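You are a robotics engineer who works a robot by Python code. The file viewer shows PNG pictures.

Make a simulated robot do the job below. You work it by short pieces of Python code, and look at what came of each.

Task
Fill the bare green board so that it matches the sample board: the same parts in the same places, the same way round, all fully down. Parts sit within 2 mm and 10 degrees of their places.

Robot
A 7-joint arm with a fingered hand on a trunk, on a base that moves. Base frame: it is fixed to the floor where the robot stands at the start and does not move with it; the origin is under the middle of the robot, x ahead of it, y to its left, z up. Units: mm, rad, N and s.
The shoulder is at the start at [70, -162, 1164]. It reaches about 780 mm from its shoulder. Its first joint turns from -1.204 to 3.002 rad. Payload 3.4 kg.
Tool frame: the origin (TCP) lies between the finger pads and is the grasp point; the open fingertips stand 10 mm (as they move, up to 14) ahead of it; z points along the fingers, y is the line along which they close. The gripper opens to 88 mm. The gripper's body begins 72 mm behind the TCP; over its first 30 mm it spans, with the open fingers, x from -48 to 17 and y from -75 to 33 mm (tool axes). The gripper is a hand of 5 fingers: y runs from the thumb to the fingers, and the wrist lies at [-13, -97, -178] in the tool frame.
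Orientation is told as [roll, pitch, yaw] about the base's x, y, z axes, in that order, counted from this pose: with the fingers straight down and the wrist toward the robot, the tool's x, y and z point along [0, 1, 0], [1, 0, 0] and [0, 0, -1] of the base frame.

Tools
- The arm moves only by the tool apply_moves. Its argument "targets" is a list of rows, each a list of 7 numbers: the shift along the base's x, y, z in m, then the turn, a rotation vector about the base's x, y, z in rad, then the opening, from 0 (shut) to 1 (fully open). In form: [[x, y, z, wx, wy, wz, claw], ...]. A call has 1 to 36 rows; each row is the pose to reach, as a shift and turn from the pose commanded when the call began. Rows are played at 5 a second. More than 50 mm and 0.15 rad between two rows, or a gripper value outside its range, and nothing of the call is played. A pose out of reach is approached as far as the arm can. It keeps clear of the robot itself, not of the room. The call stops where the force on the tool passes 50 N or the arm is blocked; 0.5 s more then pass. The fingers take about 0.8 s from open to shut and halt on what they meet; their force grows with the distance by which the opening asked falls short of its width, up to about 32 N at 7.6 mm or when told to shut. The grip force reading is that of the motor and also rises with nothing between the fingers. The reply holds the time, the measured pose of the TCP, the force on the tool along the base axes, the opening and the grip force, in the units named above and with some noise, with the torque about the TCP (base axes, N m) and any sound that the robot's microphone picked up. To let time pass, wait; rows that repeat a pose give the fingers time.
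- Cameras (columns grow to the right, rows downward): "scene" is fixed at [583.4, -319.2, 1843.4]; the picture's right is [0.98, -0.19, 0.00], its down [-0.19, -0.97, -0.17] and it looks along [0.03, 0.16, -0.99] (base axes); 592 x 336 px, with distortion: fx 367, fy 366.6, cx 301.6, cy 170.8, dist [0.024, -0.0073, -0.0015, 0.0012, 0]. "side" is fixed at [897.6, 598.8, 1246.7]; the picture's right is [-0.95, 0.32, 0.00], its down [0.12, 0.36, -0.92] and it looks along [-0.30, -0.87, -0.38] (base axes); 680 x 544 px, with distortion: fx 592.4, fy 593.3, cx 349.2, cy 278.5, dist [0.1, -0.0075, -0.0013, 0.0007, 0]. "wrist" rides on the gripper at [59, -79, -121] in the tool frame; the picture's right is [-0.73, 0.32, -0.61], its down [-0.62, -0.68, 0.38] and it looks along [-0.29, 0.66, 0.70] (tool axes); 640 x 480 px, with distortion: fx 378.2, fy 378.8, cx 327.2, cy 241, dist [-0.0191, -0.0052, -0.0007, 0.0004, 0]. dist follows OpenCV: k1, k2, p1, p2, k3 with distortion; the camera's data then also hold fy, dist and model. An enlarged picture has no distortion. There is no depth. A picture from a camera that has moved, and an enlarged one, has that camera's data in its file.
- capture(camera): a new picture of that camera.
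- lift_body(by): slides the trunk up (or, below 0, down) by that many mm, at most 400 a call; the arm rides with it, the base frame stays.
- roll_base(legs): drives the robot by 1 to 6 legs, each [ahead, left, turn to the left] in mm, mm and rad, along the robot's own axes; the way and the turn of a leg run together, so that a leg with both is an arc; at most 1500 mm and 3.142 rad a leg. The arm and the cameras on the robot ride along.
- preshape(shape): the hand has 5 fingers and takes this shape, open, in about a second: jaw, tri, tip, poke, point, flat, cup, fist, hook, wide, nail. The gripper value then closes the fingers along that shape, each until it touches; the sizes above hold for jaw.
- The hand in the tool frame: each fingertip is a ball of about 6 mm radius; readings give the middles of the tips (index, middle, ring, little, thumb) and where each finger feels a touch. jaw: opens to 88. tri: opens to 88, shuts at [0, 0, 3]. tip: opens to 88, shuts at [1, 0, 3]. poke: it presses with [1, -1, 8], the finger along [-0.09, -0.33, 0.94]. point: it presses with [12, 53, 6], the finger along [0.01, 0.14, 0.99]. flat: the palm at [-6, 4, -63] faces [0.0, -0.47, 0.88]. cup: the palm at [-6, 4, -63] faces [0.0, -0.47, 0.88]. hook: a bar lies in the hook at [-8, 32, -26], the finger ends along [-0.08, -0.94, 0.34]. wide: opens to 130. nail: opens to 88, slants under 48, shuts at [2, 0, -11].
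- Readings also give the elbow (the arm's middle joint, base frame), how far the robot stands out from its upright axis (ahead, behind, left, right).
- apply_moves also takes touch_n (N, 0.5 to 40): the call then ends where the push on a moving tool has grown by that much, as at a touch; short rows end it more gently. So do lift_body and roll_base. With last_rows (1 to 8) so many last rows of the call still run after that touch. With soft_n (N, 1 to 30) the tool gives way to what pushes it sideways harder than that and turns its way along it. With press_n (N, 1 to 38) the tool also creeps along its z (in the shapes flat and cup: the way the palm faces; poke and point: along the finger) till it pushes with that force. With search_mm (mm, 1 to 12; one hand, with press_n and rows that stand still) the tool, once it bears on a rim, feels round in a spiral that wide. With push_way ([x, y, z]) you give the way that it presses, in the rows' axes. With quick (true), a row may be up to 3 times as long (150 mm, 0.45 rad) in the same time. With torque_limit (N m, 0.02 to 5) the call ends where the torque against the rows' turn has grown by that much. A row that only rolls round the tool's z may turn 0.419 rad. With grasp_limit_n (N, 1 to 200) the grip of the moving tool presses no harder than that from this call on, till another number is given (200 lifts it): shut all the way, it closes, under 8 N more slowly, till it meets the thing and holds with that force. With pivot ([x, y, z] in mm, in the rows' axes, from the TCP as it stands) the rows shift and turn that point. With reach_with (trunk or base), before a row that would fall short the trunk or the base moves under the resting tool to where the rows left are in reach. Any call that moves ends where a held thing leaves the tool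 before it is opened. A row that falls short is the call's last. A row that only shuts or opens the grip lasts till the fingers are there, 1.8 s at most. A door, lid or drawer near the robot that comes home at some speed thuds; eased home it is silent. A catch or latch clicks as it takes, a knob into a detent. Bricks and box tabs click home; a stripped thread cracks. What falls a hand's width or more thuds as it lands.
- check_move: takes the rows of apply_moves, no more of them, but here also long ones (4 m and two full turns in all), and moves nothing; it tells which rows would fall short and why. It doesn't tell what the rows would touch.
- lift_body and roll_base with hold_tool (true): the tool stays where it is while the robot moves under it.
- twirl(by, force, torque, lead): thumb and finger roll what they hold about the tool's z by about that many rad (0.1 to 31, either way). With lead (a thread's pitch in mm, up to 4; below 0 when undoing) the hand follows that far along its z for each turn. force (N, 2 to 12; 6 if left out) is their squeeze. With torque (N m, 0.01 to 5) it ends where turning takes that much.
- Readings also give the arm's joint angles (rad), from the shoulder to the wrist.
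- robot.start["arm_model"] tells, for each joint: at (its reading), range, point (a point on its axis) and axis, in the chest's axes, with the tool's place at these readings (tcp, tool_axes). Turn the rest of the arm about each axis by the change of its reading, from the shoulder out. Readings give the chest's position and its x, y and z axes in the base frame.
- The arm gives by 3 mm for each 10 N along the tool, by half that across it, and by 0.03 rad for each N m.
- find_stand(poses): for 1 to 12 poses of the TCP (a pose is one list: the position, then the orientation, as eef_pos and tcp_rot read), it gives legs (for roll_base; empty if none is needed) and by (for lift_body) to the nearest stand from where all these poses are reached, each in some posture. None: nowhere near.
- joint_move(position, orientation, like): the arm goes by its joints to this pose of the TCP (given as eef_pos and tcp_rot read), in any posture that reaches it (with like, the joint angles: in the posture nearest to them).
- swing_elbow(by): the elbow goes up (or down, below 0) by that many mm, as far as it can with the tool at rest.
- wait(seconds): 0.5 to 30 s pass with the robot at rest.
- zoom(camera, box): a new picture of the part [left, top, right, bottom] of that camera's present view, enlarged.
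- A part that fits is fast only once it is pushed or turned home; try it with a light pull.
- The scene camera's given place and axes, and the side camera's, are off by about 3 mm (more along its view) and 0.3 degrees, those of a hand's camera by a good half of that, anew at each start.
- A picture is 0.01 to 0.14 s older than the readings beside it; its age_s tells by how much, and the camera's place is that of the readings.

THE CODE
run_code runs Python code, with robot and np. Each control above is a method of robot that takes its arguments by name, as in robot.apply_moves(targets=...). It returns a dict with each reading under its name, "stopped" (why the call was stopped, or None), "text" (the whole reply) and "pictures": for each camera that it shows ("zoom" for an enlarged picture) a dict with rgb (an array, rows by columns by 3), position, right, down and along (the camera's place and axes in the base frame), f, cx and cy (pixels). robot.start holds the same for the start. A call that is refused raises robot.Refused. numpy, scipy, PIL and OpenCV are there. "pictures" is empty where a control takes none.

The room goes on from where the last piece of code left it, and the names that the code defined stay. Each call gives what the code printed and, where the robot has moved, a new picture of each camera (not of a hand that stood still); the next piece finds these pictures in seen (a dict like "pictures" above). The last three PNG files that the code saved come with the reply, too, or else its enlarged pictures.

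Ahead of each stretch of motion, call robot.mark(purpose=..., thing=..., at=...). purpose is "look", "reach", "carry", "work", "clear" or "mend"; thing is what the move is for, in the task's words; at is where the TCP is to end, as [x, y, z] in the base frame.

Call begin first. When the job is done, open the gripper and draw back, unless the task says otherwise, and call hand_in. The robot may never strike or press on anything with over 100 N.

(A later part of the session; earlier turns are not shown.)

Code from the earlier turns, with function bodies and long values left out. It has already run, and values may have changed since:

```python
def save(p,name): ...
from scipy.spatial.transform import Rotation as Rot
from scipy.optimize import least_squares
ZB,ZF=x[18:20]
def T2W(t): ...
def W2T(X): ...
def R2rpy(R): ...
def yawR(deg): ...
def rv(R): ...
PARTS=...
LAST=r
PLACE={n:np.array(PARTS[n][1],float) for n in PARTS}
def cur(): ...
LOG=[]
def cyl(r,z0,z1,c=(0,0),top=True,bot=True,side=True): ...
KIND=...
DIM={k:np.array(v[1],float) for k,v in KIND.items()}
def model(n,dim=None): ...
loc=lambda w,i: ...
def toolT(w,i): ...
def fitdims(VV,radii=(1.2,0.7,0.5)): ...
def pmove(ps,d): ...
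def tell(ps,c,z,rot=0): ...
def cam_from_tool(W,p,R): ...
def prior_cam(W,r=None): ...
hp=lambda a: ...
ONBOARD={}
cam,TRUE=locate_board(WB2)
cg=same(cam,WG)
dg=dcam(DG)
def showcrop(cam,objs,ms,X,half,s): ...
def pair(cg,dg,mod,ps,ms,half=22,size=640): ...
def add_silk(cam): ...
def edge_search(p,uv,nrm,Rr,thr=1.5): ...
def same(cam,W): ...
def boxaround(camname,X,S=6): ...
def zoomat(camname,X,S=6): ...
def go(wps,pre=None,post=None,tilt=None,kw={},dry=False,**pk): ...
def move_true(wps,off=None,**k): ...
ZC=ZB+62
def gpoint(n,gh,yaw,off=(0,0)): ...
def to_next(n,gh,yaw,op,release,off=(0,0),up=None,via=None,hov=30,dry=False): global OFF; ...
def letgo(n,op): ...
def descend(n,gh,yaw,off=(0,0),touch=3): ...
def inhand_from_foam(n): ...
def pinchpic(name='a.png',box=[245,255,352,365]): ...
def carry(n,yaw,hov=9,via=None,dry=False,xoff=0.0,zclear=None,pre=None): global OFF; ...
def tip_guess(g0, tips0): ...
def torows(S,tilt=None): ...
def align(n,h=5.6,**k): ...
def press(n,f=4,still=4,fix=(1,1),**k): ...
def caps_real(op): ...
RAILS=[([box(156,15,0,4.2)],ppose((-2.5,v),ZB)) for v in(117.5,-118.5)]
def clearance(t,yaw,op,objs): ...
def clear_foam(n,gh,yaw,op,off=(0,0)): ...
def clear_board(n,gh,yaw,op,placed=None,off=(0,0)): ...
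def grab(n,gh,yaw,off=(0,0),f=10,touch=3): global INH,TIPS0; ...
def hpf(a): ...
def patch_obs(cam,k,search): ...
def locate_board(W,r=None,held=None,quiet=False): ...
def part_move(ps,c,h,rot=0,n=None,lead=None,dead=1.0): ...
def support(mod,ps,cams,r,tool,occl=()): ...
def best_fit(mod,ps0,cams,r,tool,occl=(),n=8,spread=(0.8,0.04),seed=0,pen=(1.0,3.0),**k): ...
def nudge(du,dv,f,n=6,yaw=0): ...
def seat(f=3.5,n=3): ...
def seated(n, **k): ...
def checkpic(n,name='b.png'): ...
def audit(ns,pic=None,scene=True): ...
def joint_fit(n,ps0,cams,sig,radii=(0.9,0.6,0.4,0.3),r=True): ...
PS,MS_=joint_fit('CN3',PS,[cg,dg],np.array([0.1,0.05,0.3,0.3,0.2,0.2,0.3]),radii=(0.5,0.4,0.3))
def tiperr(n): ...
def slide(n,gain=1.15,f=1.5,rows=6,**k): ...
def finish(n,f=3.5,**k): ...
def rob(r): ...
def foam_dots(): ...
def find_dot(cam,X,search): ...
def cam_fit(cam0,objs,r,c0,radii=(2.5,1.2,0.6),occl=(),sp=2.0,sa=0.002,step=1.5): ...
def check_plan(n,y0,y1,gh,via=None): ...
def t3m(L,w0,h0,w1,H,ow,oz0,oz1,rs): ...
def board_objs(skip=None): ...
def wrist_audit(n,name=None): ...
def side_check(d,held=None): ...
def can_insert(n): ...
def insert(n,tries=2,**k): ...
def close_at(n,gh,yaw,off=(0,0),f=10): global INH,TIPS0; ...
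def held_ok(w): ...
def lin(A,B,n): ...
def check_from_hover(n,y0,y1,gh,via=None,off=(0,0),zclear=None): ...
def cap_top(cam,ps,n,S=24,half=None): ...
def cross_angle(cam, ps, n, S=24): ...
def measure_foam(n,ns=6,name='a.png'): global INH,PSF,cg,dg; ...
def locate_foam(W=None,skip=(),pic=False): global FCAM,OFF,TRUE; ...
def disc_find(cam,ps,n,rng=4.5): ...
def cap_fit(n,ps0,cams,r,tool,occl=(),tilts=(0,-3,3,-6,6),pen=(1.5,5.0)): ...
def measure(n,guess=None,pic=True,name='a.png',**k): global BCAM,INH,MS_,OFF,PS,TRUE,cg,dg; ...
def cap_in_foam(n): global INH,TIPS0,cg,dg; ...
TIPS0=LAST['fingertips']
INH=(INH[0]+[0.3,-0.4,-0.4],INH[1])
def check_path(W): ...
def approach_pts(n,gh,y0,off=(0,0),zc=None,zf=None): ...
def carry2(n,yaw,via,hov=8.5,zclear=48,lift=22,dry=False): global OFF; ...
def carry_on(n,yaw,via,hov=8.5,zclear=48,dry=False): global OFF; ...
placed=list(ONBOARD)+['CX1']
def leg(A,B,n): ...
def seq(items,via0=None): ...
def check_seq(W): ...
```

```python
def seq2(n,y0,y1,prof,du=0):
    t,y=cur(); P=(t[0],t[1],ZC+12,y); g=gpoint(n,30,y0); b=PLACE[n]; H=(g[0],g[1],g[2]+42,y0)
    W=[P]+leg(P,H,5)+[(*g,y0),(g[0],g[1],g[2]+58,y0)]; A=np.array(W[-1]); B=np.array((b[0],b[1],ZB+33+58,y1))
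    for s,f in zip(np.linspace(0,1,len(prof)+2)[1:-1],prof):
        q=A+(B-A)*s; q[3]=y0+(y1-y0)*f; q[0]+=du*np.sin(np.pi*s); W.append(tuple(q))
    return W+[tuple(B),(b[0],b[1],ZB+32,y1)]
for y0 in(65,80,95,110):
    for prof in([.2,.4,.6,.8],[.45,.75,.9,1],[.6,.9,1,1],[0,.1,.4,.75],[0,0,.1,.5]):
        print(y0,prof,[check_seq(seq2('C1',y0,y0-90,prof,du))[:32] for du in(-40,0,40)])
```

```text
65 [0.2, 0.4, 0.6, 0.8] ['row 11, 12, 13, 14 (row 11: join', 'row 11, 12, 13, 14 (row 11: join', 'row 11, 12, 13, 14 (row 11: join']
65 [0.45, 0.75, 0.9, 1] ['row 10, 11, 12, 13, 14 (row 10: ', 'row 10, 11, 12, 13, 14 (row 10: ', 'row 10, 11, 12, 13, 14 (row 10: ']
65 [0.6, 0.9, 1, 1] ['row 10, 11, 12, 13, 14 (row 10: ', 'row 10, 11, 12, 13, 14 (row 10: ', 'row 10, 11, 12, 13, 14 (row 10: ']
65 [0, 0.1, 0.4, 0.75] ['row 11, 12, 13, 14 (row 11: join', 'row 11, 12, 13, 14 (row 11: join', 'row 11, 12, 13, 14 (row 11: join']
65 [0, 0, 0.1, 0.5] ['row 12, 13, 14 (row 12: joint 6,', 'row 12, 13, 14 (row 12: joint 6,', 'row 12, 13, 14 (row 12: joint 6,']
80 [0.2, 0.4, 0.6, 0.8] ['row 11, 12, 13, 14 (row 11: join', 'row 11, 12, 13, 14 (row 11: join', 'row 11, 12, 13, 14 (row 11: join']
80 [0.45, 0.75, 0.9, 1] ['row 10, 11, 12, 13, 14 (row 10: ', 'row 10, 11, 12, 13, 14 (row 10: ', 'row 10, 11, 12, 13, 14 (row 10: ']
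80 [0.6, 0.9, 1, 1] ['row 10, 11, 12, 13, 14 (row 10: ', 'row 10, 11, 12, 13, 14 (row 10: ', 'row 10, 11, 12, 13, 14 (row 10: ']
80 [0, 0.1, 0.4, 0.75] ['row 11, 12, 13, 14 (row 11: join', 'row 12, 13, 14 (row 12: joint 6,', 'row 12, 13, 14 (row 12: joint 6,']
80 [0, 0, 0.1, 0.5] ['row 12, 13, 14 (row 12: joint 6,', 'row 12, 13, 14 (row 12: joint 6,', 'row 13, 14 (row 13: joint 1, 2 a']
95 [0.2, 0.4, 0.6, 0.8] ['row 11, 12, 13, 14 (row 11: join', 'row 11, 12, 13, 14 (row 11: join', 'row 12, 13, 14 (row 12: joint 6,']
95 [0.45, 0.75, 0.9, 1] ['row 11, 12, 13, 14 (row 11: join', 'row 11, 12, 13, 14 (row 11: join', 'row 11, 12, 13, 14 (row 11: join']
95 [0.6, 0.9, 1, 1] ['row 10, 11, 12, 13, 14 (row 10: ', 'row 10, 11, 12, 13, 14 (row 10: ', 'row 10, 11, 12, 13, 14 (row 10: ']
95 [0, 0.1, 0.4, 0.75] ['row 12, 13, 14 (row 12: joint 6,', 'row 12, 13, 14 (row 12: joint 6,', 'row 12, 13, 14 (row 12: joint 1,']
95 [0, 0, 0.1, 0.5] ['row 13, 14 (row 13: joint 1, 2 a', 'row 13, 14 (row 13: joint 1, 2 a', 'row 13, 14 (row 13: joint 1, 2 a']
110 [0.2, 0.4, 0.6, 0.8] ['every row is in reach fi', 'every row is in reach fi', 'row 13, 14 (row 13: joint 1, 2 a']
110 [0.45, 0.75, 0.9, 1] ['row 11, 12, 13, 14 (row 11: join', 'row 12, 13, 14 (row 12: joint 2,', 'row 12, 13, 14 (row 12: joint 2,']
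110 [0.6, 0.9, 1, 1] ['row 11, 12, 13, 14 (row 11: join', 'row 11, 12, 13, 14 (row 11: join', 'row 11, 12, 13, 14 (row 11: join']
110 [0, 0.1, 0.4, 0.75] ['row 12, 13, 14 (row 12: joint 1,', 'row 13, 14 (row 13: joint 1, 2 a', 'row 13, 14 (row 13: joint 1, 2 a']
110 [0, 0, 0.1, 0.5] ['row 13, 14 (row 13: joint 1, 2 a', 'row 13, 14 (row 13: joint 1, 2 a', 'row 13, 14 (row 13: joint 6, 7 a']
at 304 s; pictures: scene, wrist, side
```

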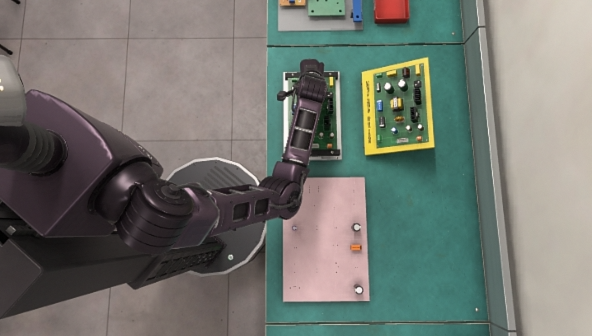

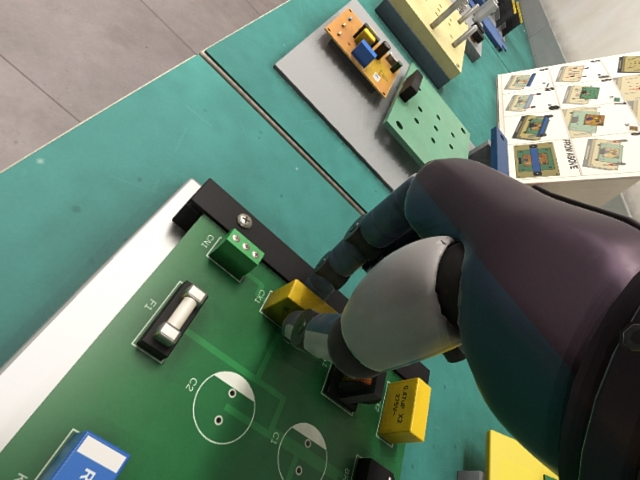

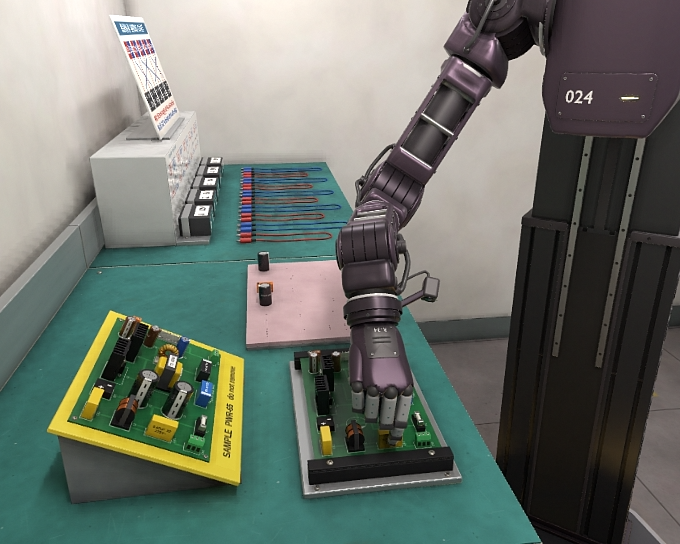

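```python
AM=robot.start['arm_model']; QA=np.array(AM['at']); QR=np.array(AM['range']); AP=np.array(AM['point']); AX=np.array(AM['axis']); AX/=np.linalg.norm(AX,axis=1)[:,None]
def fk(q,r=None):
    r=r or LAST; R=np.eye(3); p=np.zeros(3); pts=[]
    for k in range(7):
        Rk=Rot.from_rotvec(AX[k]*(q[k]-QA[k])).as_matrix(); pts.append(p+R@AP[k]); p=p+R@(AP[k]-Rk@AP[k]); R=R@Rk
    C=np.array(r['chest axes']).T; c=np.array(r['chest position'])
    return c+C@(p+R@AM['tcp']),C@R@np.array(AM['tool_axes']).T,np.array(pts)@C.T+c
p,R,pts=fk(LAST['joint angles']); print(p,LAST['eef_pos'],np.degrees(R2rpy(R)),pts[3],LAST['elbow'])
def ik(t,yaw,q0,ez=None,w=0.0):
    P=T2W(t); Rt=yawR(yaw)
    def f(q):
        p,R,pts=fk(q); return np.r_[(p-P),300*Rot.from_matrix(R@Rt.T).as_rotvec(),[] if ez is None else [0.3*(pts[3][2]-ez)],0.3*(q-q0)]
    s=least_squares(f,q0); return s.x,np.abs(s.fun[:6]).max()
q=np.array(LAST['joint angles']); qn=np.array([0.47,0.39,-0.53,1.46,0.71,-1.02,-0.31])
for yawend in(80,110,130):
    q1=qn.copy(); print('yaw to',yawend)
    for s in np.linspace(0,1,9):
        t=np.array([-16,92,ZC+12])*(1-s)+s*np.array([111,-491,ZF+75]); q1,e=ik(t,80+(yawend-80)*s,q1); print('  ',t.round(),q1.round(2),round(e,1),fk(q1)[2][3].round())
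```

```text
[679.52  103.293 841.544] [679.9, 103.2, 841.8] [-2.323 -2.152 80.482] [ 545.21  -231.843 1009.952] [545.6, -229.6, 1012.5]
yaw to 80
   [-16.  92. 899.] [ 0.54  0.42 -0.51  1.57  0.75 -1.22 -0.21] 0.0 [ 564. -226. 1026.]
   [ -0.  19. 897.] [ 0.38  0.6  -0.41  1.76  0.86 -1.21 -0.24] 0.0 [ 560. -298. 1026.]
   [ 16. -54. 896.] [ 0.18  0.77 -0.27  1.87  1.   -1.15 -0.3 ] 0.0 [ 549. -367. 1041.]
   [  32. -127.  894.] [-0.09  0.91 -0.06  1.92  1.16 -1.06 -0.44] 0.0 [ 528. -428. 1067.]
   [  48. -200.  892.] [-0.38  0.94  0.25  1.9   1.34 -1.05 -0.67] 0.0 [ 493. -469. 1084.]
   [  63. -272.  891.] [-0.58  0.88  0.52  1.82  1.49 -1.13 -0.93] 0.0 [ 459. -491. 1090.]
   [  79. -345.  889.] [-0.68  0.84  0.71  1.66  1.61 -1.23 -1.19] 0.0 [ 439. -502. 1096.]
   [  95. -418.  888.] [-0.72  0.85  0.83  1.43  1.7  -1.35 -1.43] 0.0 [ 436. -508. 1105.]
   [ 111. -491.  886.] [-0.71  0.92  0.89  1.09  1.76 -1.47 -1.7 ] 0.0 [ 454. -510. 1118.]
yaw to 110
   [-16.  92. 899.] [ 0.54  0.42 -0.51  1.57  0.75 -1.22 -0.21] 0.0 [ 564. -226. 1026.]
   [ -0.  19. 897.] [ 0.4   0.61 -0.42  1.73  0.92 -1.21 -0.32] 0.0 [ 564. -297. 1029.]
   [ 16. -54. 896.] [ 0.22  0.79 -0.29  1.82  1.11 -1.16 -0.47] 0.0 [ 556. -364. 1046.]
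   [  32. -127.  894.] [-0.02  0.93 -0.1   1.84  1.32 -1.12 -0.69] 0.0 [ 539. -422. 1072.]
   [  48. -200.  892.] [-0.28  0.98  0.17  1.8   1.5  -1.16 -0.98] 0.0 [ 513. -460. 1089.]
   [  63. -272.  891.] [-0.47  0.96  0.42  1.69  1.64 -1.28 -1.27] 0.0 [ 489. -482. 1098.]
   [  79. -345.  889.] [-0.57  0.96  0.58  1.51  1.72 -1.42 -1.55] 0.0 [ 478. -495. 1108.]
   [  95. -418.  888.] [-0.61  1.    0.66  1.25  1.77 -1.56 -1.84] 0.0 [ 482. -500. 1121.]
   [ 111. -491.  886.] [-0.52  1.1   0.6   0.84  1.77 -1.7  -2.2 ] 0.0 [ 511. -493. 1137.]
yaw to 130
   [-16.  92. 899.] [ 0.54  0.42 -0.51  1.57  0.75 -1.22 -0.21] 0.0 [ 564. -226. 1026.]
   [ -0.  19. 897.] [ 0.41  0.61 -0.43  1.71  0.95 -1.22 -0.37] 0.0 [ 566. -296. 1031.]
   [ 16. -54. 896.] [ 0.24  0.79 -0.3   1.79  1.17 -1.19 -0.58] 0.0 [ 560. -361. 1048.]
   [  32. -127.  894.] [ 0.04  0.93 -0.13  1.79  1.4  -1.18 -0.85] 0.0 [ 546. -414. 1072.]
   [  48. -200.  892.] [-0.19  1.    0.1   1.73  1.58 -1.25 -1.15] 0.0 [ 527. -452. 1092.]
   [  63. -272.  891.] [-0.38  1.02  0.31  1.61  1.7  -1.38 -1.46] 0.0 [ 510. -475. 1106.]
   [  79. -345.  889.] [-0.48  1.04  0.45  1.42  1.76 -1.53 -1.77] 0.0 [ 503. -487. 1119.]
   [  95. -418.  888.] [-0.51  1.09  0.49  1.16  1.78 -1.67 -2.09] 0.0 [ 511. -491. 1134.]
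   [ 111. -491.  886.] [-0.34  1.17  0.33  0.75  1.72 -1.8  -2.5 ] 0.0 [ 539. -478. 1146.]
at 304 s; pictures: none, as the robot has not moved
```

```python
q0=np.array(LAST['joint angles']); t,y=cur()
def jpath(qa,qb,n=12):
    for s in np.linspace(0,1,n+1):
        p,R,pts=fk(qa+(qb-qa)*s); low=min((p+R@np.array(h))[2] for h in [[0,20,10],[0,-20,10],[-40,25,-25],[59,-79,-100],[0,40,-25]])
        print('  ',W2T(p).round(),np.degrees(R2rpy(R)).round(),'lowest',round(low-ZB),'elbow',pts[3].round())
for zup,yg,like in [(90,80,[0.99,1.78,-2.3,1.34,0.24,0.83,0.59]),(90,70,[0.99,1.78,-2.3,1.34,0.24,0.6,0.7])]:
    qa,e=ik([t[0],t[1],ZB+zup],y,q0); g=gpoint('C1',30,yg); qb,e2=ik([g[0],g[1],ZF+100],yg,np.array(like)); print(qa.round(2),qb.round(2),e,e2); jpath(qa,qb)
```

```text
[ 0.57  0.43 -0.51  1.6  -2.37  1.26  2.94] [ 0.93  1.78 -2.03  1.16  0.01  1.    0.88] 0.00011651678676116717 0.00026949466818244064
   [-17.  92. 915.] [ 0. -0. 81.] lowest 80 elbow [ 570. -226. 1031.]
   [-19.  59. 891.] [ 0.  5. 92.] lowest 55 elbow [ 587. -250. 1046.]
   [-17.  19. 870.] [  3.   8. 102.] lowest 32 elbow [ 600. -274. 1063.]
   [-10. -27. 853.] [  7.  10. 109.] lowest 15 elbow [ 611. -299. 1082.]
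   [ -1. -76. 842.] [ 12.  11. 114.] lowest 4 elbow [ 618. -325. 1102.]
   [  10. -125.  837.] [ 16.   9. 117.] lowest 0 elbow [ 621. -350. 1123.]
   [  23. -175.  838.] [ 19.   7. 117.] lowest 1 elbow [ 621. -376. 1145.]
   [  37. -223.  842.] [ 20.   5. 114.] lowest 7 elbow [ 616. -402. 1168.]
   [  52. -271.  851.] [ 19.   3. 109.] lowest 16 elbow [ 607. -426. 1190.]
   [  68. -320.  862.] [ 17.   1. 103.] lowest 27 elbow [ 594. -450. 1212.]
   [  84. -372.  875.] [13.  0. 96.] lowest 41 elbow [ 576. -472. 1234.]
   [ 100. -428.  892.] [ 7. -0. 88.] lowest 57 elbow [ 555. -492. 1254.]
   [ 112. -491.  911.] [-0. -0. 80.] lowest 77 elbow [ 530. -510. 1273.]
[ 0.57  0.43 -0.51  1.6  -2.37  1.26  2.94] [ 0.92  1.83 -2.03  1.25  0.09  0.87  0.94] 0.00011651678676116717 0.00026734673548966566
   [-17.  92. 915.] [ 0. -0. 81.] lowest 80 elbow [ 570. -226. 1031.]
   [-20.  61. 893.] [ 1.  4. 92.] lowest 57 elbow [ 587. -251. 1046.]
   [-19.  22. 874.] [  3.   7. 101.] lowest 37 elbow [ 601. -276. 1064.]
   [-14. -22. 858.] [  7.   8. 108.] lowest 21 elbow [ 612. -302. 1084.]
   [ -6. -69. 848.] [ 11.   8. 113.] lowest 11 elbow [ 618. -329. 1105.]
   [   5. -117.  844.] [ 15.   7. 114.] lowest 7 elbow [ 621. -356. 1127.]
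   [  18. -165.  844.] [ 18.   5. 113.] lowest 8 elbow [ 620. -382. 1150.]
   [  32. -212.  848.] [ 19.   3. 110.] lowest 13 elbow [ 614. -408. 1173.]
   [  49. -260.  856.] [ 18.   1. 104.] lowest 21 elbow [ 603. -433. 1196.]
   [  67. -309.  866.] [16.  0. 97.] lowest 32 elbow [ 589. -457. 1219.]
   [  85. -363.  878.] [12. -0. 88.] lowest 44 elbow [ 570. -479. 1242.]
   [ 101. -423.  893.] [ 7. -0. 79.] lowest 59 elbow [ 546. -499. 1263.]
   [ 112. -491.  911.] [-0. -0. 70.] lowest 77 elbow [ 519. -516. 1282.]
at 304 s; pictures: none, as the robot has not moved
```

```python
rows=to_next('C1',30,110,33,18,up=ZC+10,dry=True)
if rows:
    print(np.array([[*(W2T(TRUE[0]+np.array(q[:3])*1000)-[0,0,ZB]),np.degrees(q[5]),q[6]*88] for q in rows]).round(1)[:5])
    letgo('CX1',18)
    r=to_next('C1',30,110,33,18,up=ZC+10)
    if r:
        print(r['elbow'])
        for y0 in(110,100,90): print(y0,check_from_hover('C1',y0,y0-90,30))
```

```text
ok 18
[[-15.7  93.   29.4   0.    4.3]
 [-15.6  92.4  56.2   0.   12.9]
 [-13.8  84.   69.8   0.5  17.6]
 [ -7.8  56.5  71.4   1.8  18.9]
 [  1.4  14.1  70.6   4.   20. ]]
t 306.6 stop: None | T [-16.59  92.02 841.8 ] yaw 80.56 rp [-0.038, -0.039] F [0.0, -0.5, -0.5] open 18.8 grip 0.0 idx [0.4, 14.4, 3.2] th [0.5, -14.8, 1.4] q [0.46, 0.39, -0.53, 1.46, -2.43, 1.02, 2.83]
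     mean force : [0.11, 0.1, 0.43]
     joints allow a turn about the tool's z of : [0.349, -1.222]
18 rows
t 311.6 stop: None | T [ 109.7  -493.08  871.3 ] yaw 110.01 rp [-0.002, 0.0] F [0.4, 0.8, -0.3] open 32.6 grip 0.1 idx [0.0, 21.7, 2.7] th [-0.3, -23.6, 1.7] q [-0.8, 1.36, 0.08, 0.83, -0.62, 1.39, 0.74]
     joints allow a turn about the tool's z of : [2.269, 0.0]
foam fit [-0.08 -0.82  0.5   0.2  -0.7   2.82] res 0.11 (810, 41) [1302, 1302] | true tool [ 110.86 -491.84  870.64] rpy [ -0.16   0.   110.17] true-read [ 1.16  1.24 -0.66]
[540.9, -497.5, 1191.3]
110 (20, 'every row is in reach\nfingerti')
100 (20, 'every row is in reach\nfingerti')
90 (20, 'every row is in reach\nfingerti')
at 312 s; pictures: scene, wrist, side, f.png
```

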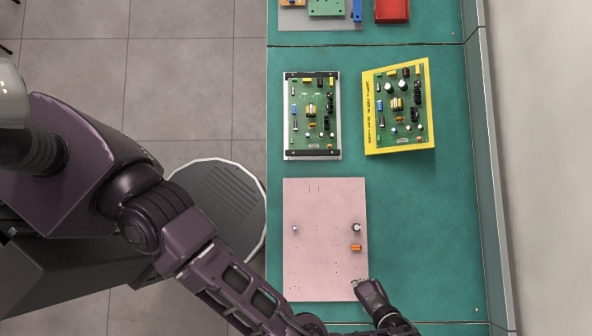

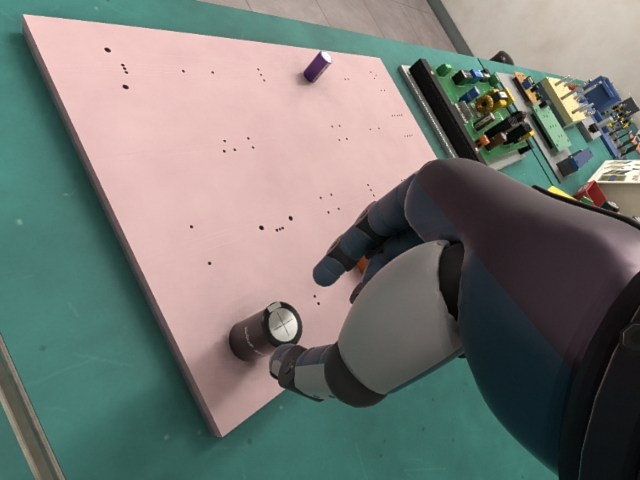

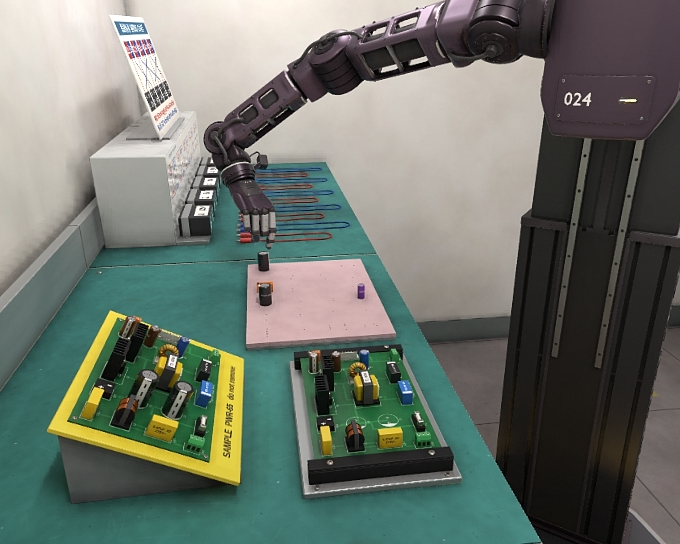

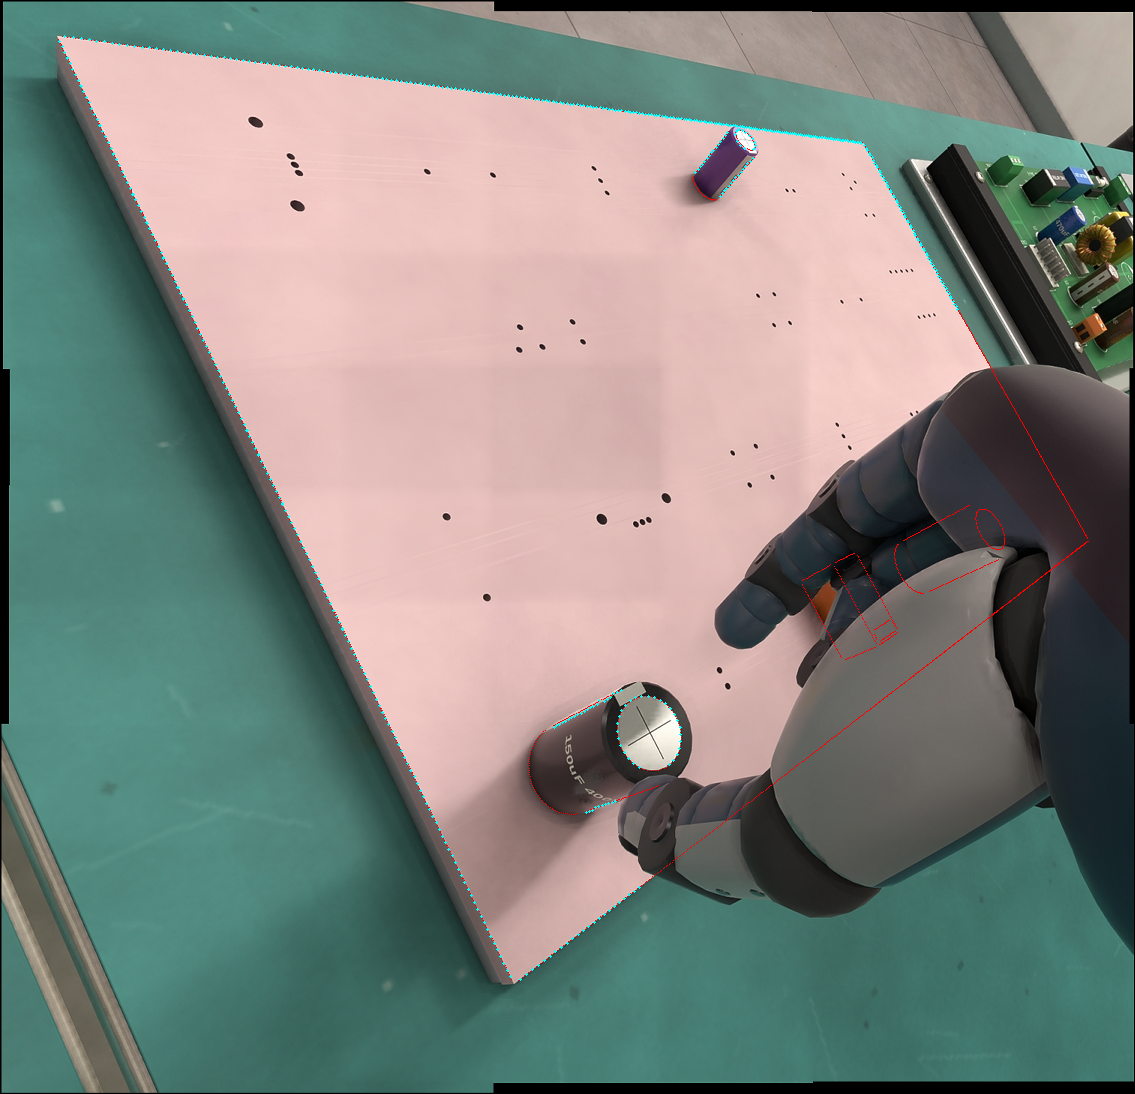

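```python
ok=grab('C1',29.5,106); print(ok, held_ok(21.2), LAST.get('touch'), INH[0])
if ok: cap_in_foam('C1')
```

```text
5 rows
t 313.3 stop: None | T [ 111.47 -491.65  846.  ] yaw 106.17 rp [-0.005, 0.002] F [1.2, 0.6, -0.9] open 32.6 grip 0.0 idx [0.0, 21.7, 2.7] th [-0.3, -23.6, 1.7] q [-0.56, 1.3, -0.1, 0.75, -0.66, 1.37, 0.76]
     joints allow a turn about the tool's z of : [1.396, 0.0]
foam fit [-0.88  0.19 -0.63  0.42 -0.73  2.8 ] res 0.12 (696, 42) [1200, 1200] | true tool [ 111.54 -490.26  844.78] rpy [ -0.33   0.1  106.33] true-read [ 0.07  1.39 -1.22]
grasp error in tool axes [-0.37  0.61 -1.12]
t 315.1 stop: None | T [ 111.57 -491.63  846.1 ] yaw 106.17 rp [-0.005, 0.002] F [0.5, -0.3, 0.1] open 18.5 grip 10.1 idx [0.2, 12.4, 3.6] th [-0.5, -16.2, 2.7] q [-0.56, 1.3, -0.1, 0.75, -0.66, 1.37, 0.76]
     mean force : [0.01, 0.0, -0.16]
     touch : [[0.3, 9.3, 3.4], None, None, None, [0.1, -11.4, 1.9]]
     joints allow a turn about the tool's z of : [1.396, 0.0]
True True [[0.3, 9.3, 3.4], None, None, None, [0.1, -11.4, 1.9]] [ 0.559 -0.954 33.617]
foam fit [ 0.09 -0.18 -0.07  0.32 -1.08  2.91] res 0.12 (641, 41) [1133, 1133] | true tool [ 111.6  -490.29  844.88] rpy [ -0.35   0.11 106.34] true-read [ 0.03  1.34 -1.22]
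  disc [ 0.5 -0.8] 52 cross 1.0 -115
268 [ 0.04 -0.69  0.57] [0.9 0.6 1. ] 0.53 in hand [ 0.88 -1.53 33.15] at pinch [ 0.61 -2.16  3.01]
at 315 s; pictures: scene, wrist, side, a.png
```

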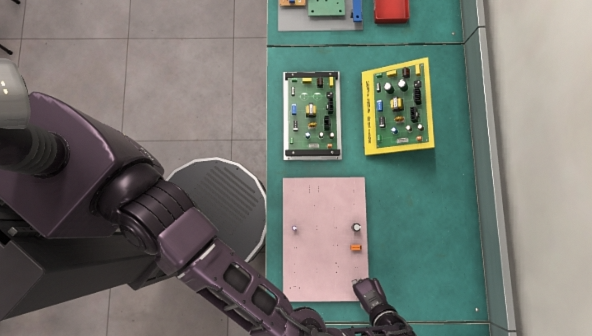

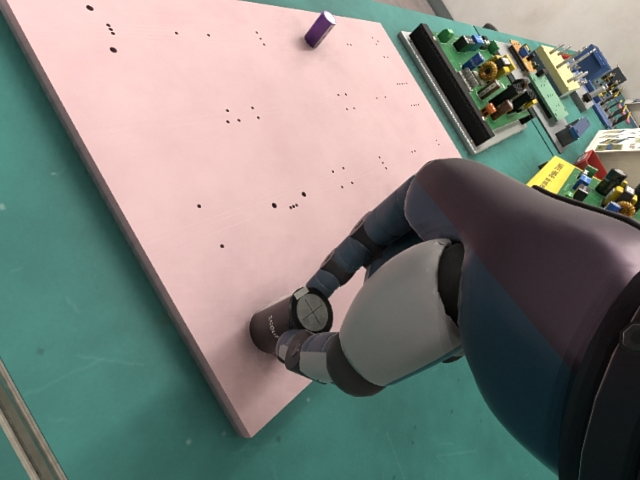

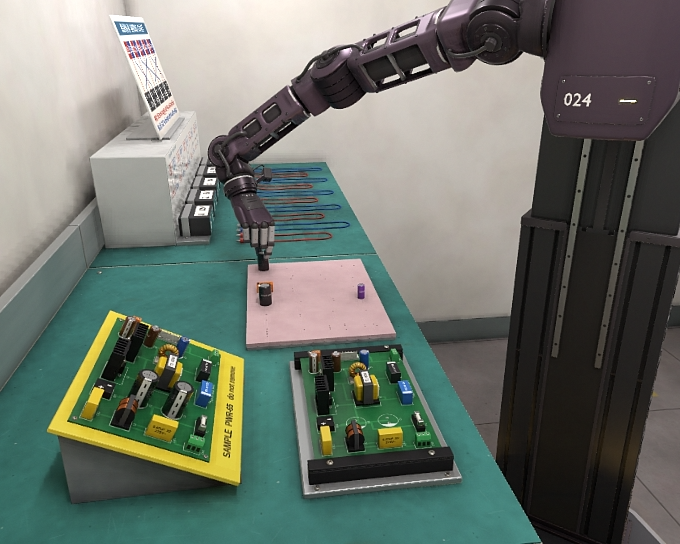

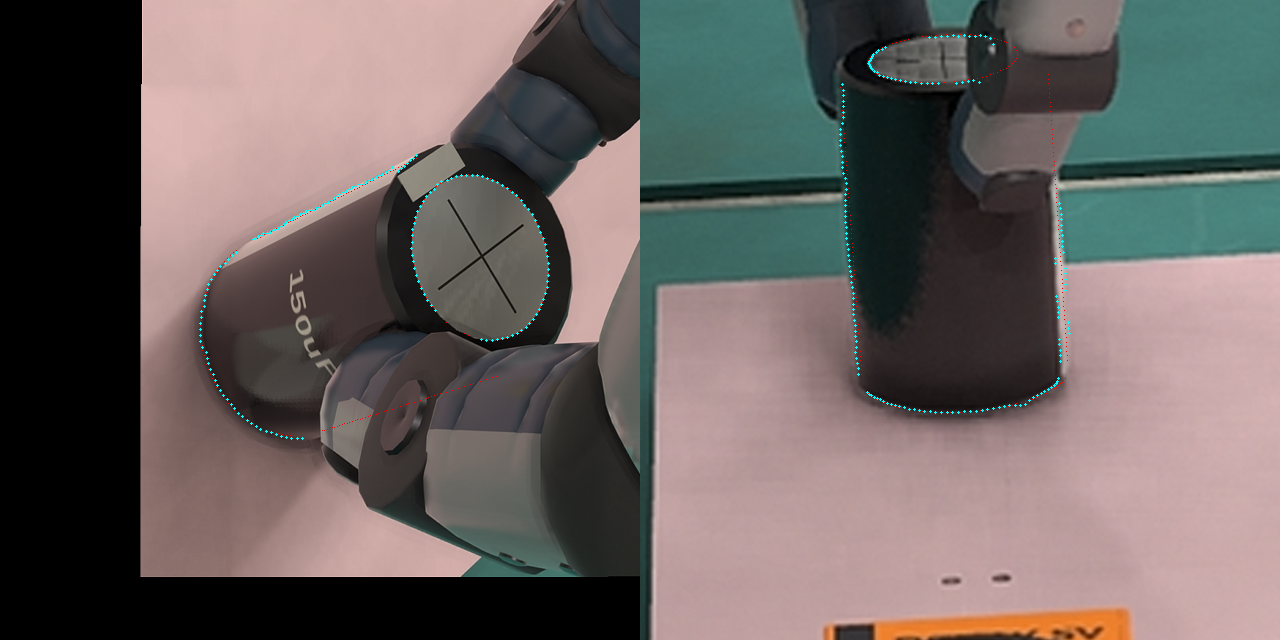

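```python
t=W2T(TRUE[0]); via=[(t[0]-3,t[1]+12,t[2]+60,96,0),(60,-230,ZB+33+58,50,0)]
rows=carry2('C1',15,via,hov=9,zclear=60,lift=22,dry=True)
if rows:
    print(np.array([[*(W2T(TRUE[0]+np.array(q[:3])*1000)-[0,0,ZB+33.2]),np.degrees(q[5])] for q in rows]).round(1))
    r=carry2('C1',15,via,hov=9,zclear=60,lift=22)
    if r and abs(cur()[0][1]-48)<10: measure('C1',tip_guess(INH,TIPS0)); print(tiperr('C1'))
```

```text
ok 19
[[ 111.5 -490.1   -0.1   -0.2]
 [ 110.6 -486.2   22.    -3.5]
 [ 108.7 -478.3   42.1   -9.1]
 [ 104.9 -459.4   47.8  -13.7]
 [  97.5 -421.9   49.4  -20.6]
 [  89.1 -379.4   51.1  -28.5]
 [  80.7 -336.8   52.9  -36.4]
 [  72.4 -294.3   54.6  -44.3]
 [  64.  -251.8   56.4  -52.2]
 [  56.2 -208.3   57.4  -58.9]
 [  49.1 -163.6   57.8  -64.5]
 [  42.  -119.    58.1  -70.1]
 [  34.8  -74.4   58.5  -75.7]
 [  27.7  -29.8   58.8  -81.4]
 [  20.9   12.6   59.1  -86.7]
 [  16.5   39.9   57.9  -90.1]
 [  15.2   47.9   45.4  -91.1]
 [  15.2   48.3   20.1  -91.2]
 [  15.2   48.3    8.4  -91.2]]
19 rows
t 321.3 stop: None | T [ 14.34  45.85 868.9 ] yaw 14.95 rp [0.006, 0.004] F [0.0, -0.2, 0.0] open 17.0 grip 9.8 idx [0.1, 14.1, 2.2] th [1.0, -15.8, 2.4] q [1.19, 0.65, -1.78, 1.7, 0.51, -1.27, 1.83]
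     touch : [[0.1, 11.1, 2.8], None, None, None, [-0.6, -10.8, 1.7]]
     joints allow a turn about the tool's z of : [1.571, -1.222]
board fit 1 + 18 res 0.06 | true tool [ 16.41  46.93 867.74] rpy [ 0.33  0.24 15.12] true-read [ 2.07  1.08 -1.16]
  disc [ 0.8 -1. ] 58 cross 1.9 -139
  fit 226 off [ 1.62 -1.48  8.75] deg [ 0.5  0.3 -1.4] res 0.58
  fit 195 off [ 1.71 -1.37  9.3 ] deg [ 0.6 -0.6 -1. ] res 0.67
  fit 193 off [ 1.11 -1.43  9.38] deg [ 0.5  0.3 -1. ] res 0.53
  in hand [ 0.44 -0.76 34.37] at pinch [ 0.3  -0.88  3.  ]
(array([ 1.604, -1.442]), np.float64(8.749397258896465), np.float64(-1.440967210725081))
at 321 s; pictures: scene, wrist, side, a.png
```

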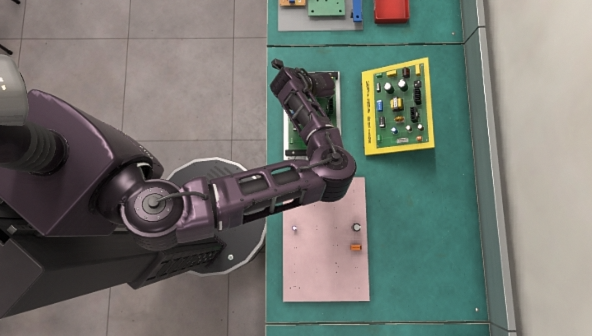

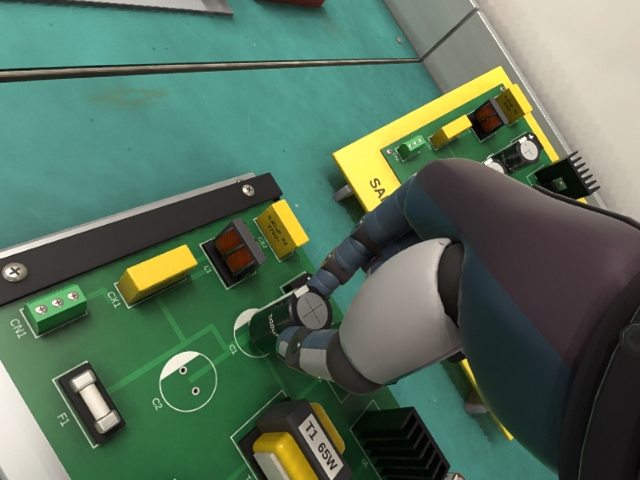

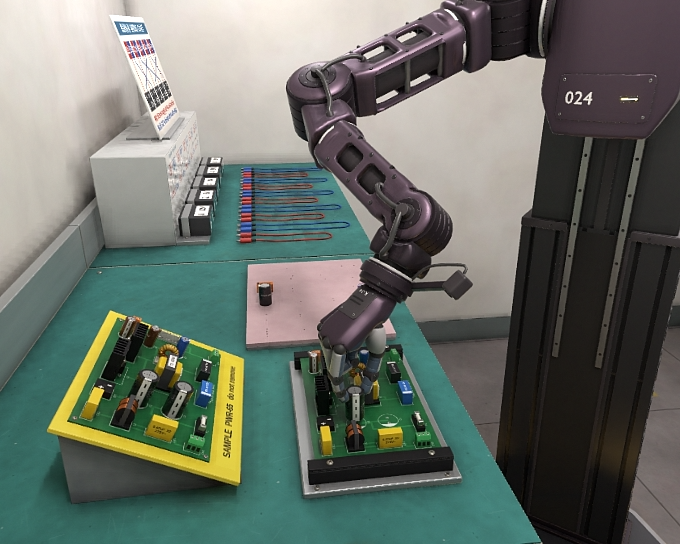

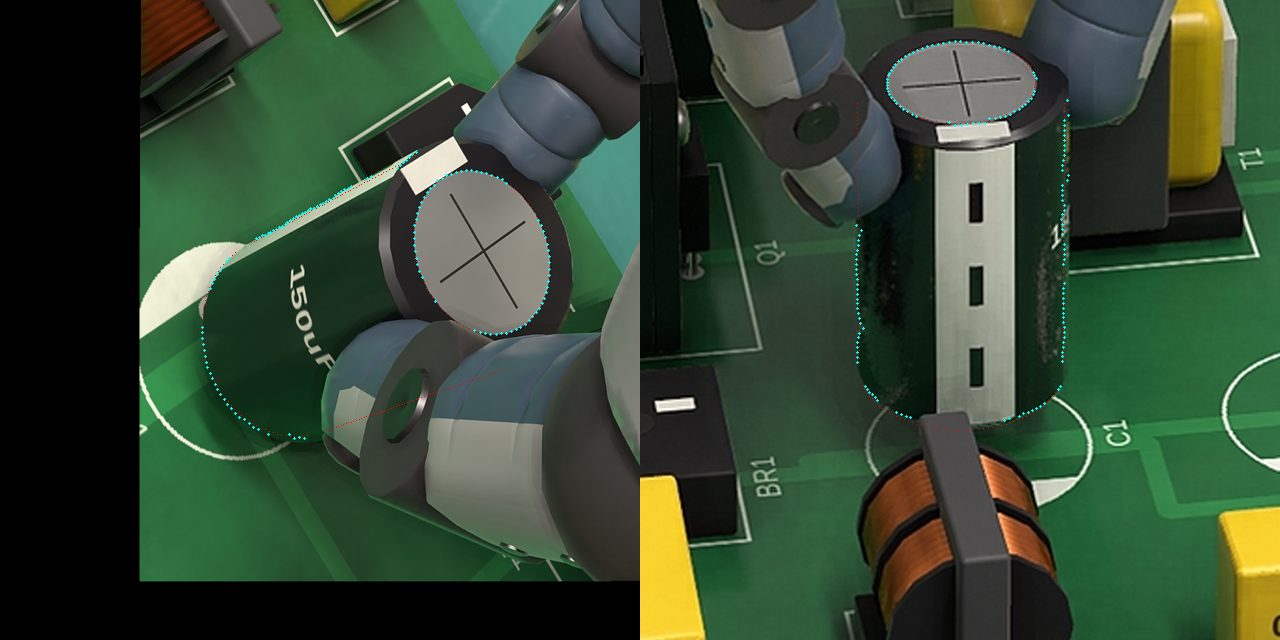

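```python
d0=DIM['cb'].copy()
for r_ in(10.6,10.8,11.0,11.2):
  for H in(34.5,35.0):
    DIM['cb']=np.array([r_,H,7.7]); out=cap_fit('C1',PS,[cg,dg],LAST,TRUE,occl=board_objs('C1')+RAILS,tilts=(0,-1.5,1.5)); o=out[0]; e,a=tell(o[1],PLACE['C1'],ZB,PARTS['C1'][2]); print(r_,H,round(o[0]),e.round(2),a.round(1),round(o[4],2))
DIM['cb']=d0
save(showcrop(dg,[(model('C1'),PS)],[None],PS[0]+[0,0,15],28,2.5),'a.png')
```

```text
disc [0.3 0.3] 60 cross 0.0 -139
10.6 34.5 236 [ 1.63 -1.36  9.15] [ 0.8  0.3 -1.4] 0.58
  disc [ 0.2 -0. ] 59 cross -0.0 -139
10.6 35.0 226 [ 1.66 -1.43  8.64] [ 0.6  0.2 -1.4] 0.6
  disc [0.2 0.4] 60 cross -0.2 -140
10.8 34.5 241 [ 1.48 -1.67  9.16] [ 0.2  0.5 -1.7] 0.61
  disc [ 0.2 -0.1] 59 cross 0.0 -141
10.8 35.0 224 [ 1.7  -1.67  8.65] [ 0.3  0.2 -1.4] 0.64
  disc [0.2 0.4] 60 cross -0.3 -141
11.0 34.5 245 [ 1.39 -1.89  9.3 ] [-0.2  0.5 -1.7] 0.54
  disc [ 0.2 -0. ] 59 cross -0.3 -141
11.0 35.0 227 [ 1.23 -1.81  8.64] [-0.   1.  -1.7] 0.56
  disc [0.3 0.3] 60 cross -0.5 -139
11.2 34.5 212 [ 1.09 -2.2   9.22] [-0.7  1.1 -1.9] 0.75
  disc [ 0.2 -0.1] 59 cross -0.3 -140
11.2 35.0 205 [ 2.21 -2.1   8.64] [-0.4 -0.7 -1.7] 0.64
at 321 s; pictures: a.png
```

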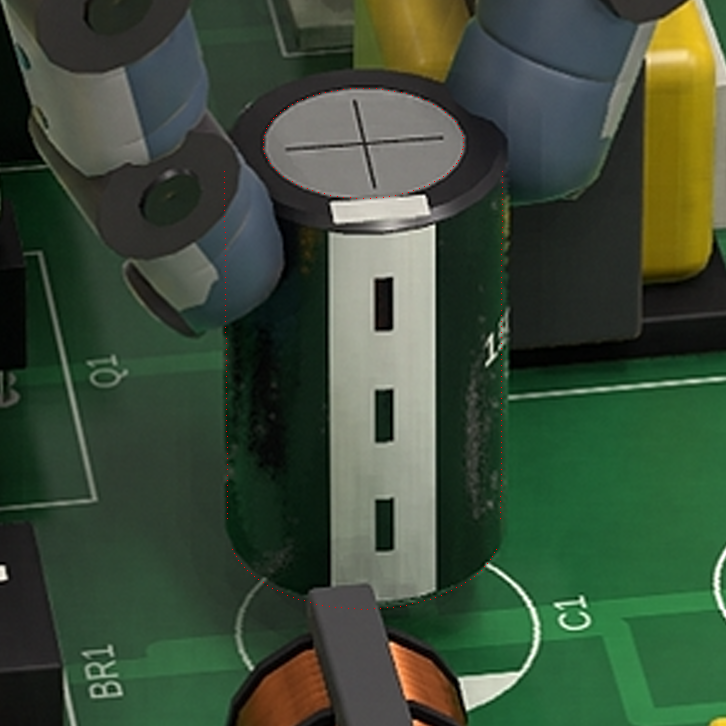

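```python
KIND['cb']=(lambda r,H,rt:[cyl(r,0.55,H-1,top=False),cyl(rt,H-1,H,bot=False,side=False)],KIND['cb'][1]); DIM['cb']=np.array([10.95,35.0,7.7])
measure('C1'); print(tiperr('C1'))
if can_insert('C1'): print(insert('C1'), tiperr('C1'))
```

```text
board fit 1 + 18 res 0.06 | true tool [ 16.42  46.92 867.74] rpy [ 0.33  0.25 15.12] true-read [ 2.08  1.08 -1.16]
  disc [ 0.2 -0.1] 59 cross -0.0 -141
  fit 257 off [ 1.44 -1.83  8.76] deg [-0.1  0.4 -1.4] res 0.52
  fit 255 off [ 1.4  -1.82  8.78] deg [-0.1  0.5 -1.4] res 0.51
  fit 254 off [ 1.4  -1.82  8.78] deg [-0.1  0.5 -1.4] res 0.49
  in hand [ 0.2  -1.08 34.36] at pinch [ 0.31 -0.98  3.  ]
(array([ 1.407, -1.838]), np.float64(8.763040622843505), np.float64(-1.440848642662041))
t 322.2 stop: None | T [ 13.83  48.7  863.2 ] yaw 15.99 rp [0.007, 0.005] F [-0.5, -0.1, -0.7] open 18.4 grip 9.8 idx [0.1, 14.1, 2.2] th [0.6, -14.8, 1.2] q [1.18, 0.65, -1.79, 1.69, 0.5, -1.26, 1.82]
     touch : [[0.2, 10.8, 2.6], None, None, None, [-0.4, -10.9, 1.2]]
     joints allow a turn about the tool's z of : [1.571, -1.222]
board fit 1 + 14 res 0.08 | true tool [ 14.57  49.37 863.84] rpy [ 0.38  0.3  16.15] true-read [0.75 0.67 0.64]
  disc [0.7 0.8] 66 cross 2.1 -146
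  fit 238 off [-1.31 -0.44  5.76] deg [-1.2  2.   1.6] res 0.59
  fit 238 off [-1.3  -0.44  5.76] deg [-1.2  2.   2.2] res 0.58
  fit 238 off [-1.3  -0.45  5.75] deg [-1.2  2.   2.2] res 0.6
  in hand [-0.34 -2.32 33.47] at pinch [-0.04 -1.23  3.02]
t 324.0 stop: None | T [ 14.87  47.98 860.2 ] yaw 14.73 rp [0.007, 0.001] F [-0.3, 0.3, -0.4] open 18.4 grip 10.4 idx [-0.2, 12.6, 2.9] th [-1.4, -14.8, 2.3] q [1.17, 0.64, -1.78, 1.67, 0.5, -1.26, 1.84]
     mean force : [-0.02, -0.01, -0.08]
     touch : [[-0.2, 9.8, 2.4], None, None, None, [0.3, -10.4, 2.0]]
     joints allow a turn about the tool's z of : [1.571, -1.222]
board fit 1 + 15 res 0.07 | true tool [ 16.29  49.51 859.32] rpy [ 0.33  0.12 14.83] true-read [ 1.42  1.54 -0.88]
  disc [ 0.1 -0.2] 63 cross -1.4 -147
  fit 239 off [0.33 0.31 0.99] deg [-0.5  1.9 -1. ] res 0.53
  fit 238 off [0.33 0.29 0.99] deg [-0.5  1.9 -1. ] res 0.52
  fit 238 off [0.33 0.29 0.99] deg [-0.5  1.9 -1. ] res 0.53
  in hand [ 0.22 -2.24 33.71] at pinch [ 0.17 -1.25  3.02]
t 324.7 stop: None | T [ 15.32  47.75 859.5 ] yaw 14.73 rp [0.007, 0.001] F [-0.5, -0.2, 3.5] open 18.4 grip 9.9 idx [-0.2, 12.6, 2.9] th [-1.4, -14.8, 2.3] q [1.17, 0.64, -1.78, 1.66, 0.5, -1.26, 1.84]
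     mean force : [-0.6, 0.3, 0.82]
     touch : [[0.6, 10.0, 3.3], None, None, None, [0.6, -10.1, 2.1]]
     joints allow a turn about the tool's z of : [1.571, -1.222]
     heard : snap
board fit 1 + 14 res 0.06 | true tool [ 16.14  49.61 858.06] rpy [ 0.36  0.09 14.85] true-read [ 0.83  1.86 -1.44]
  disc [0.4 0.1] 66 cross 0.4 -147
  fit 237 off [0.29 0.35 0.12] deg [-0.4  1.4 -0.6] res 0.47
  fit 236 off [0.26 0.39 0.1 ] deg [-0.3  1.5 -0.6] res 0.45
  fit 233 off [0.21 0.38 0.09] deg [-0.3  1.6 -0.6] res 0.47
  in hand [ 0.09 -2.18 33.32] at pinch [ 0.14 -1.47  3.01]
True (array([0.191, 0.321]), np.float64(0.11655080605214607), np.float64(-0.6126539818835515))
at 325 s; pictures: scene, wrist, side, a.png
```

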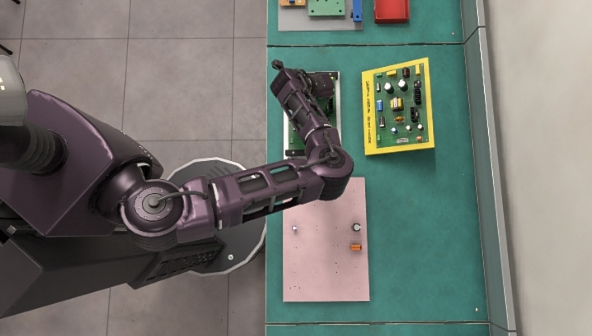

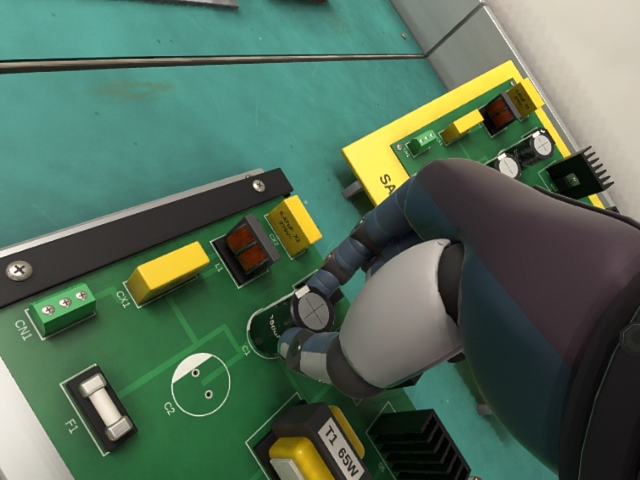

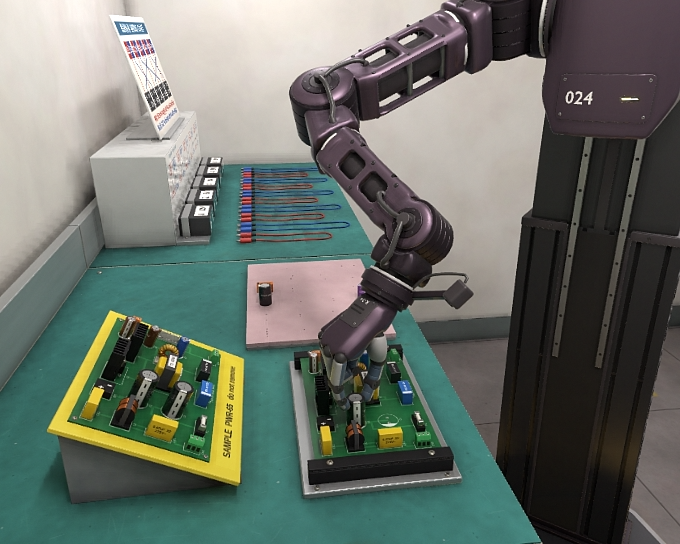

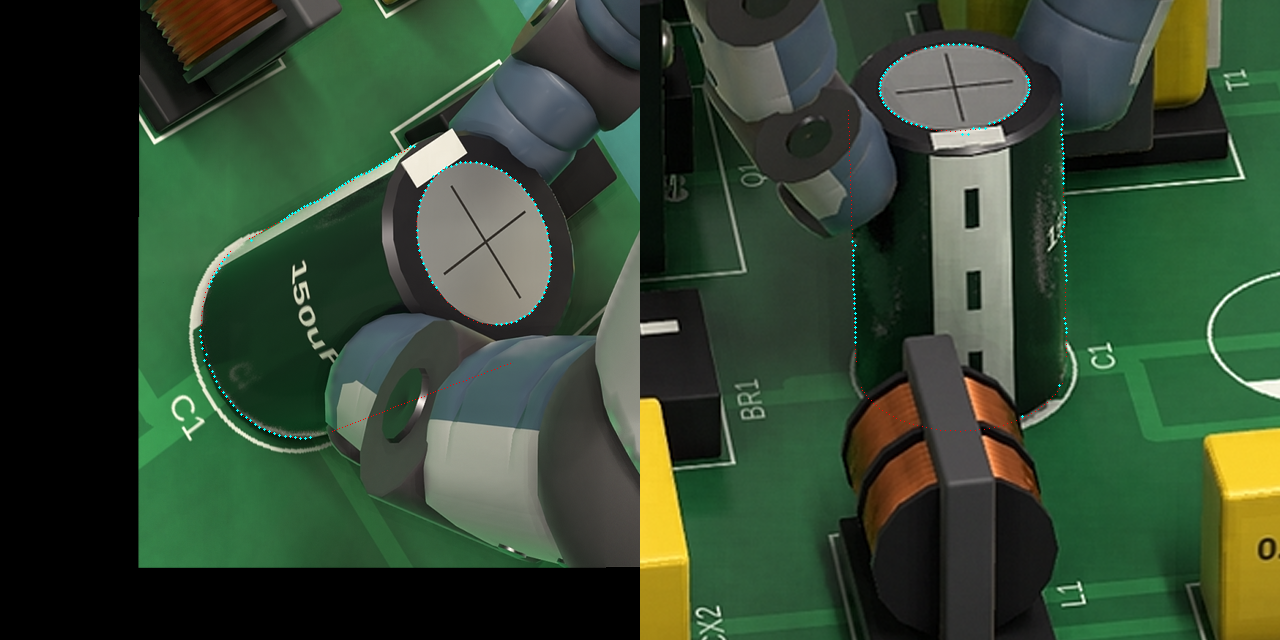

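```python
print([(l['time_s'],l.get('heard')) for l in LOG if l.get('heard')]); print(LAST['text'])
placed=list(ONBOARD)+['C1']
for y in(30,35,40,45,50,60): print(y,clear_foam('C2',29.5,y-90,33)[:1],clear_board('C2',29.5,y,29,placed=placed)[:2],check_seq(seq([('C2',y-90,y)])))
```

```text
[(324.7, 'snap')]
time_s: 324.7
eef_pos: [703.5, 54.3, 859.5]
tcp_rot: [0.007, 0.001, 0.257]
ft_force: [-0.5, -0.2, 3.5]
mean force: [-0.6, 0.3, 0.82]
moment: [0.0, 0.01, -0.02]
opening: 18.4
grasp_force: 9.9
shape: tip
fingertips: [[-0.2, 12.6, 2.9], [-6.9, -2.0, -49.0], [-21.1, -3.2, -55.3], [-31.0, -4.6, -58.8], [-1.4, -14.8, 2.3]]
touch: [[0.6, 10.0, 3.3], -, -, -, [0.6, -10.1, 2.1]]
joint angles: [1.169, 0.635, -1.782, 1.662, 0.496, -1.26, 1.836]
elbow: [651.3, -215.1, 1147.9]
joints allow a turn about the tool's z of: [1.571, -1.222]
trunk travel left (down, up): [-745.0, 195.0]
robot x, y, heading: [204.4, -172.4, 0.705]
stands out: [564.0, 261.0, 261.0, 393.0]
chest position: [204.8, -173.2, 1258.3]
chest axes: [[0.7635, 0.6458, -0.0004], [-0.6458, 0.7635, 0.0014], [0.0012, -0.0008, 1.0]]
heard: snap
30 [(27.0, 'RO')] [(8.5, 'C1'), (13.8, 'K1')] every row is in reach fi
35 [(28.2, 'RO')] [(10.3, 'C1'), (13.4, 'K1')] every row is in reach fi
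40 [(29.6, 'RO')] [(12.0, 'C1'), (13.3, 'K1')] every row is in reach fi
45 [(31.1, 'RO')] [(13.4, 'K1'), (13.7, 'C1')] every row is in reach fi
50 [(32.8, 'RO')] [(13.9, 'K1'), (14.5, 'T1')] every row is in reach fi
60 [(36.3, 'RO')] [(11.1, 'T1'), (15.6, 'K1')] every row is in reach fi
at 325 s; pictures: scene, wrist, side
```

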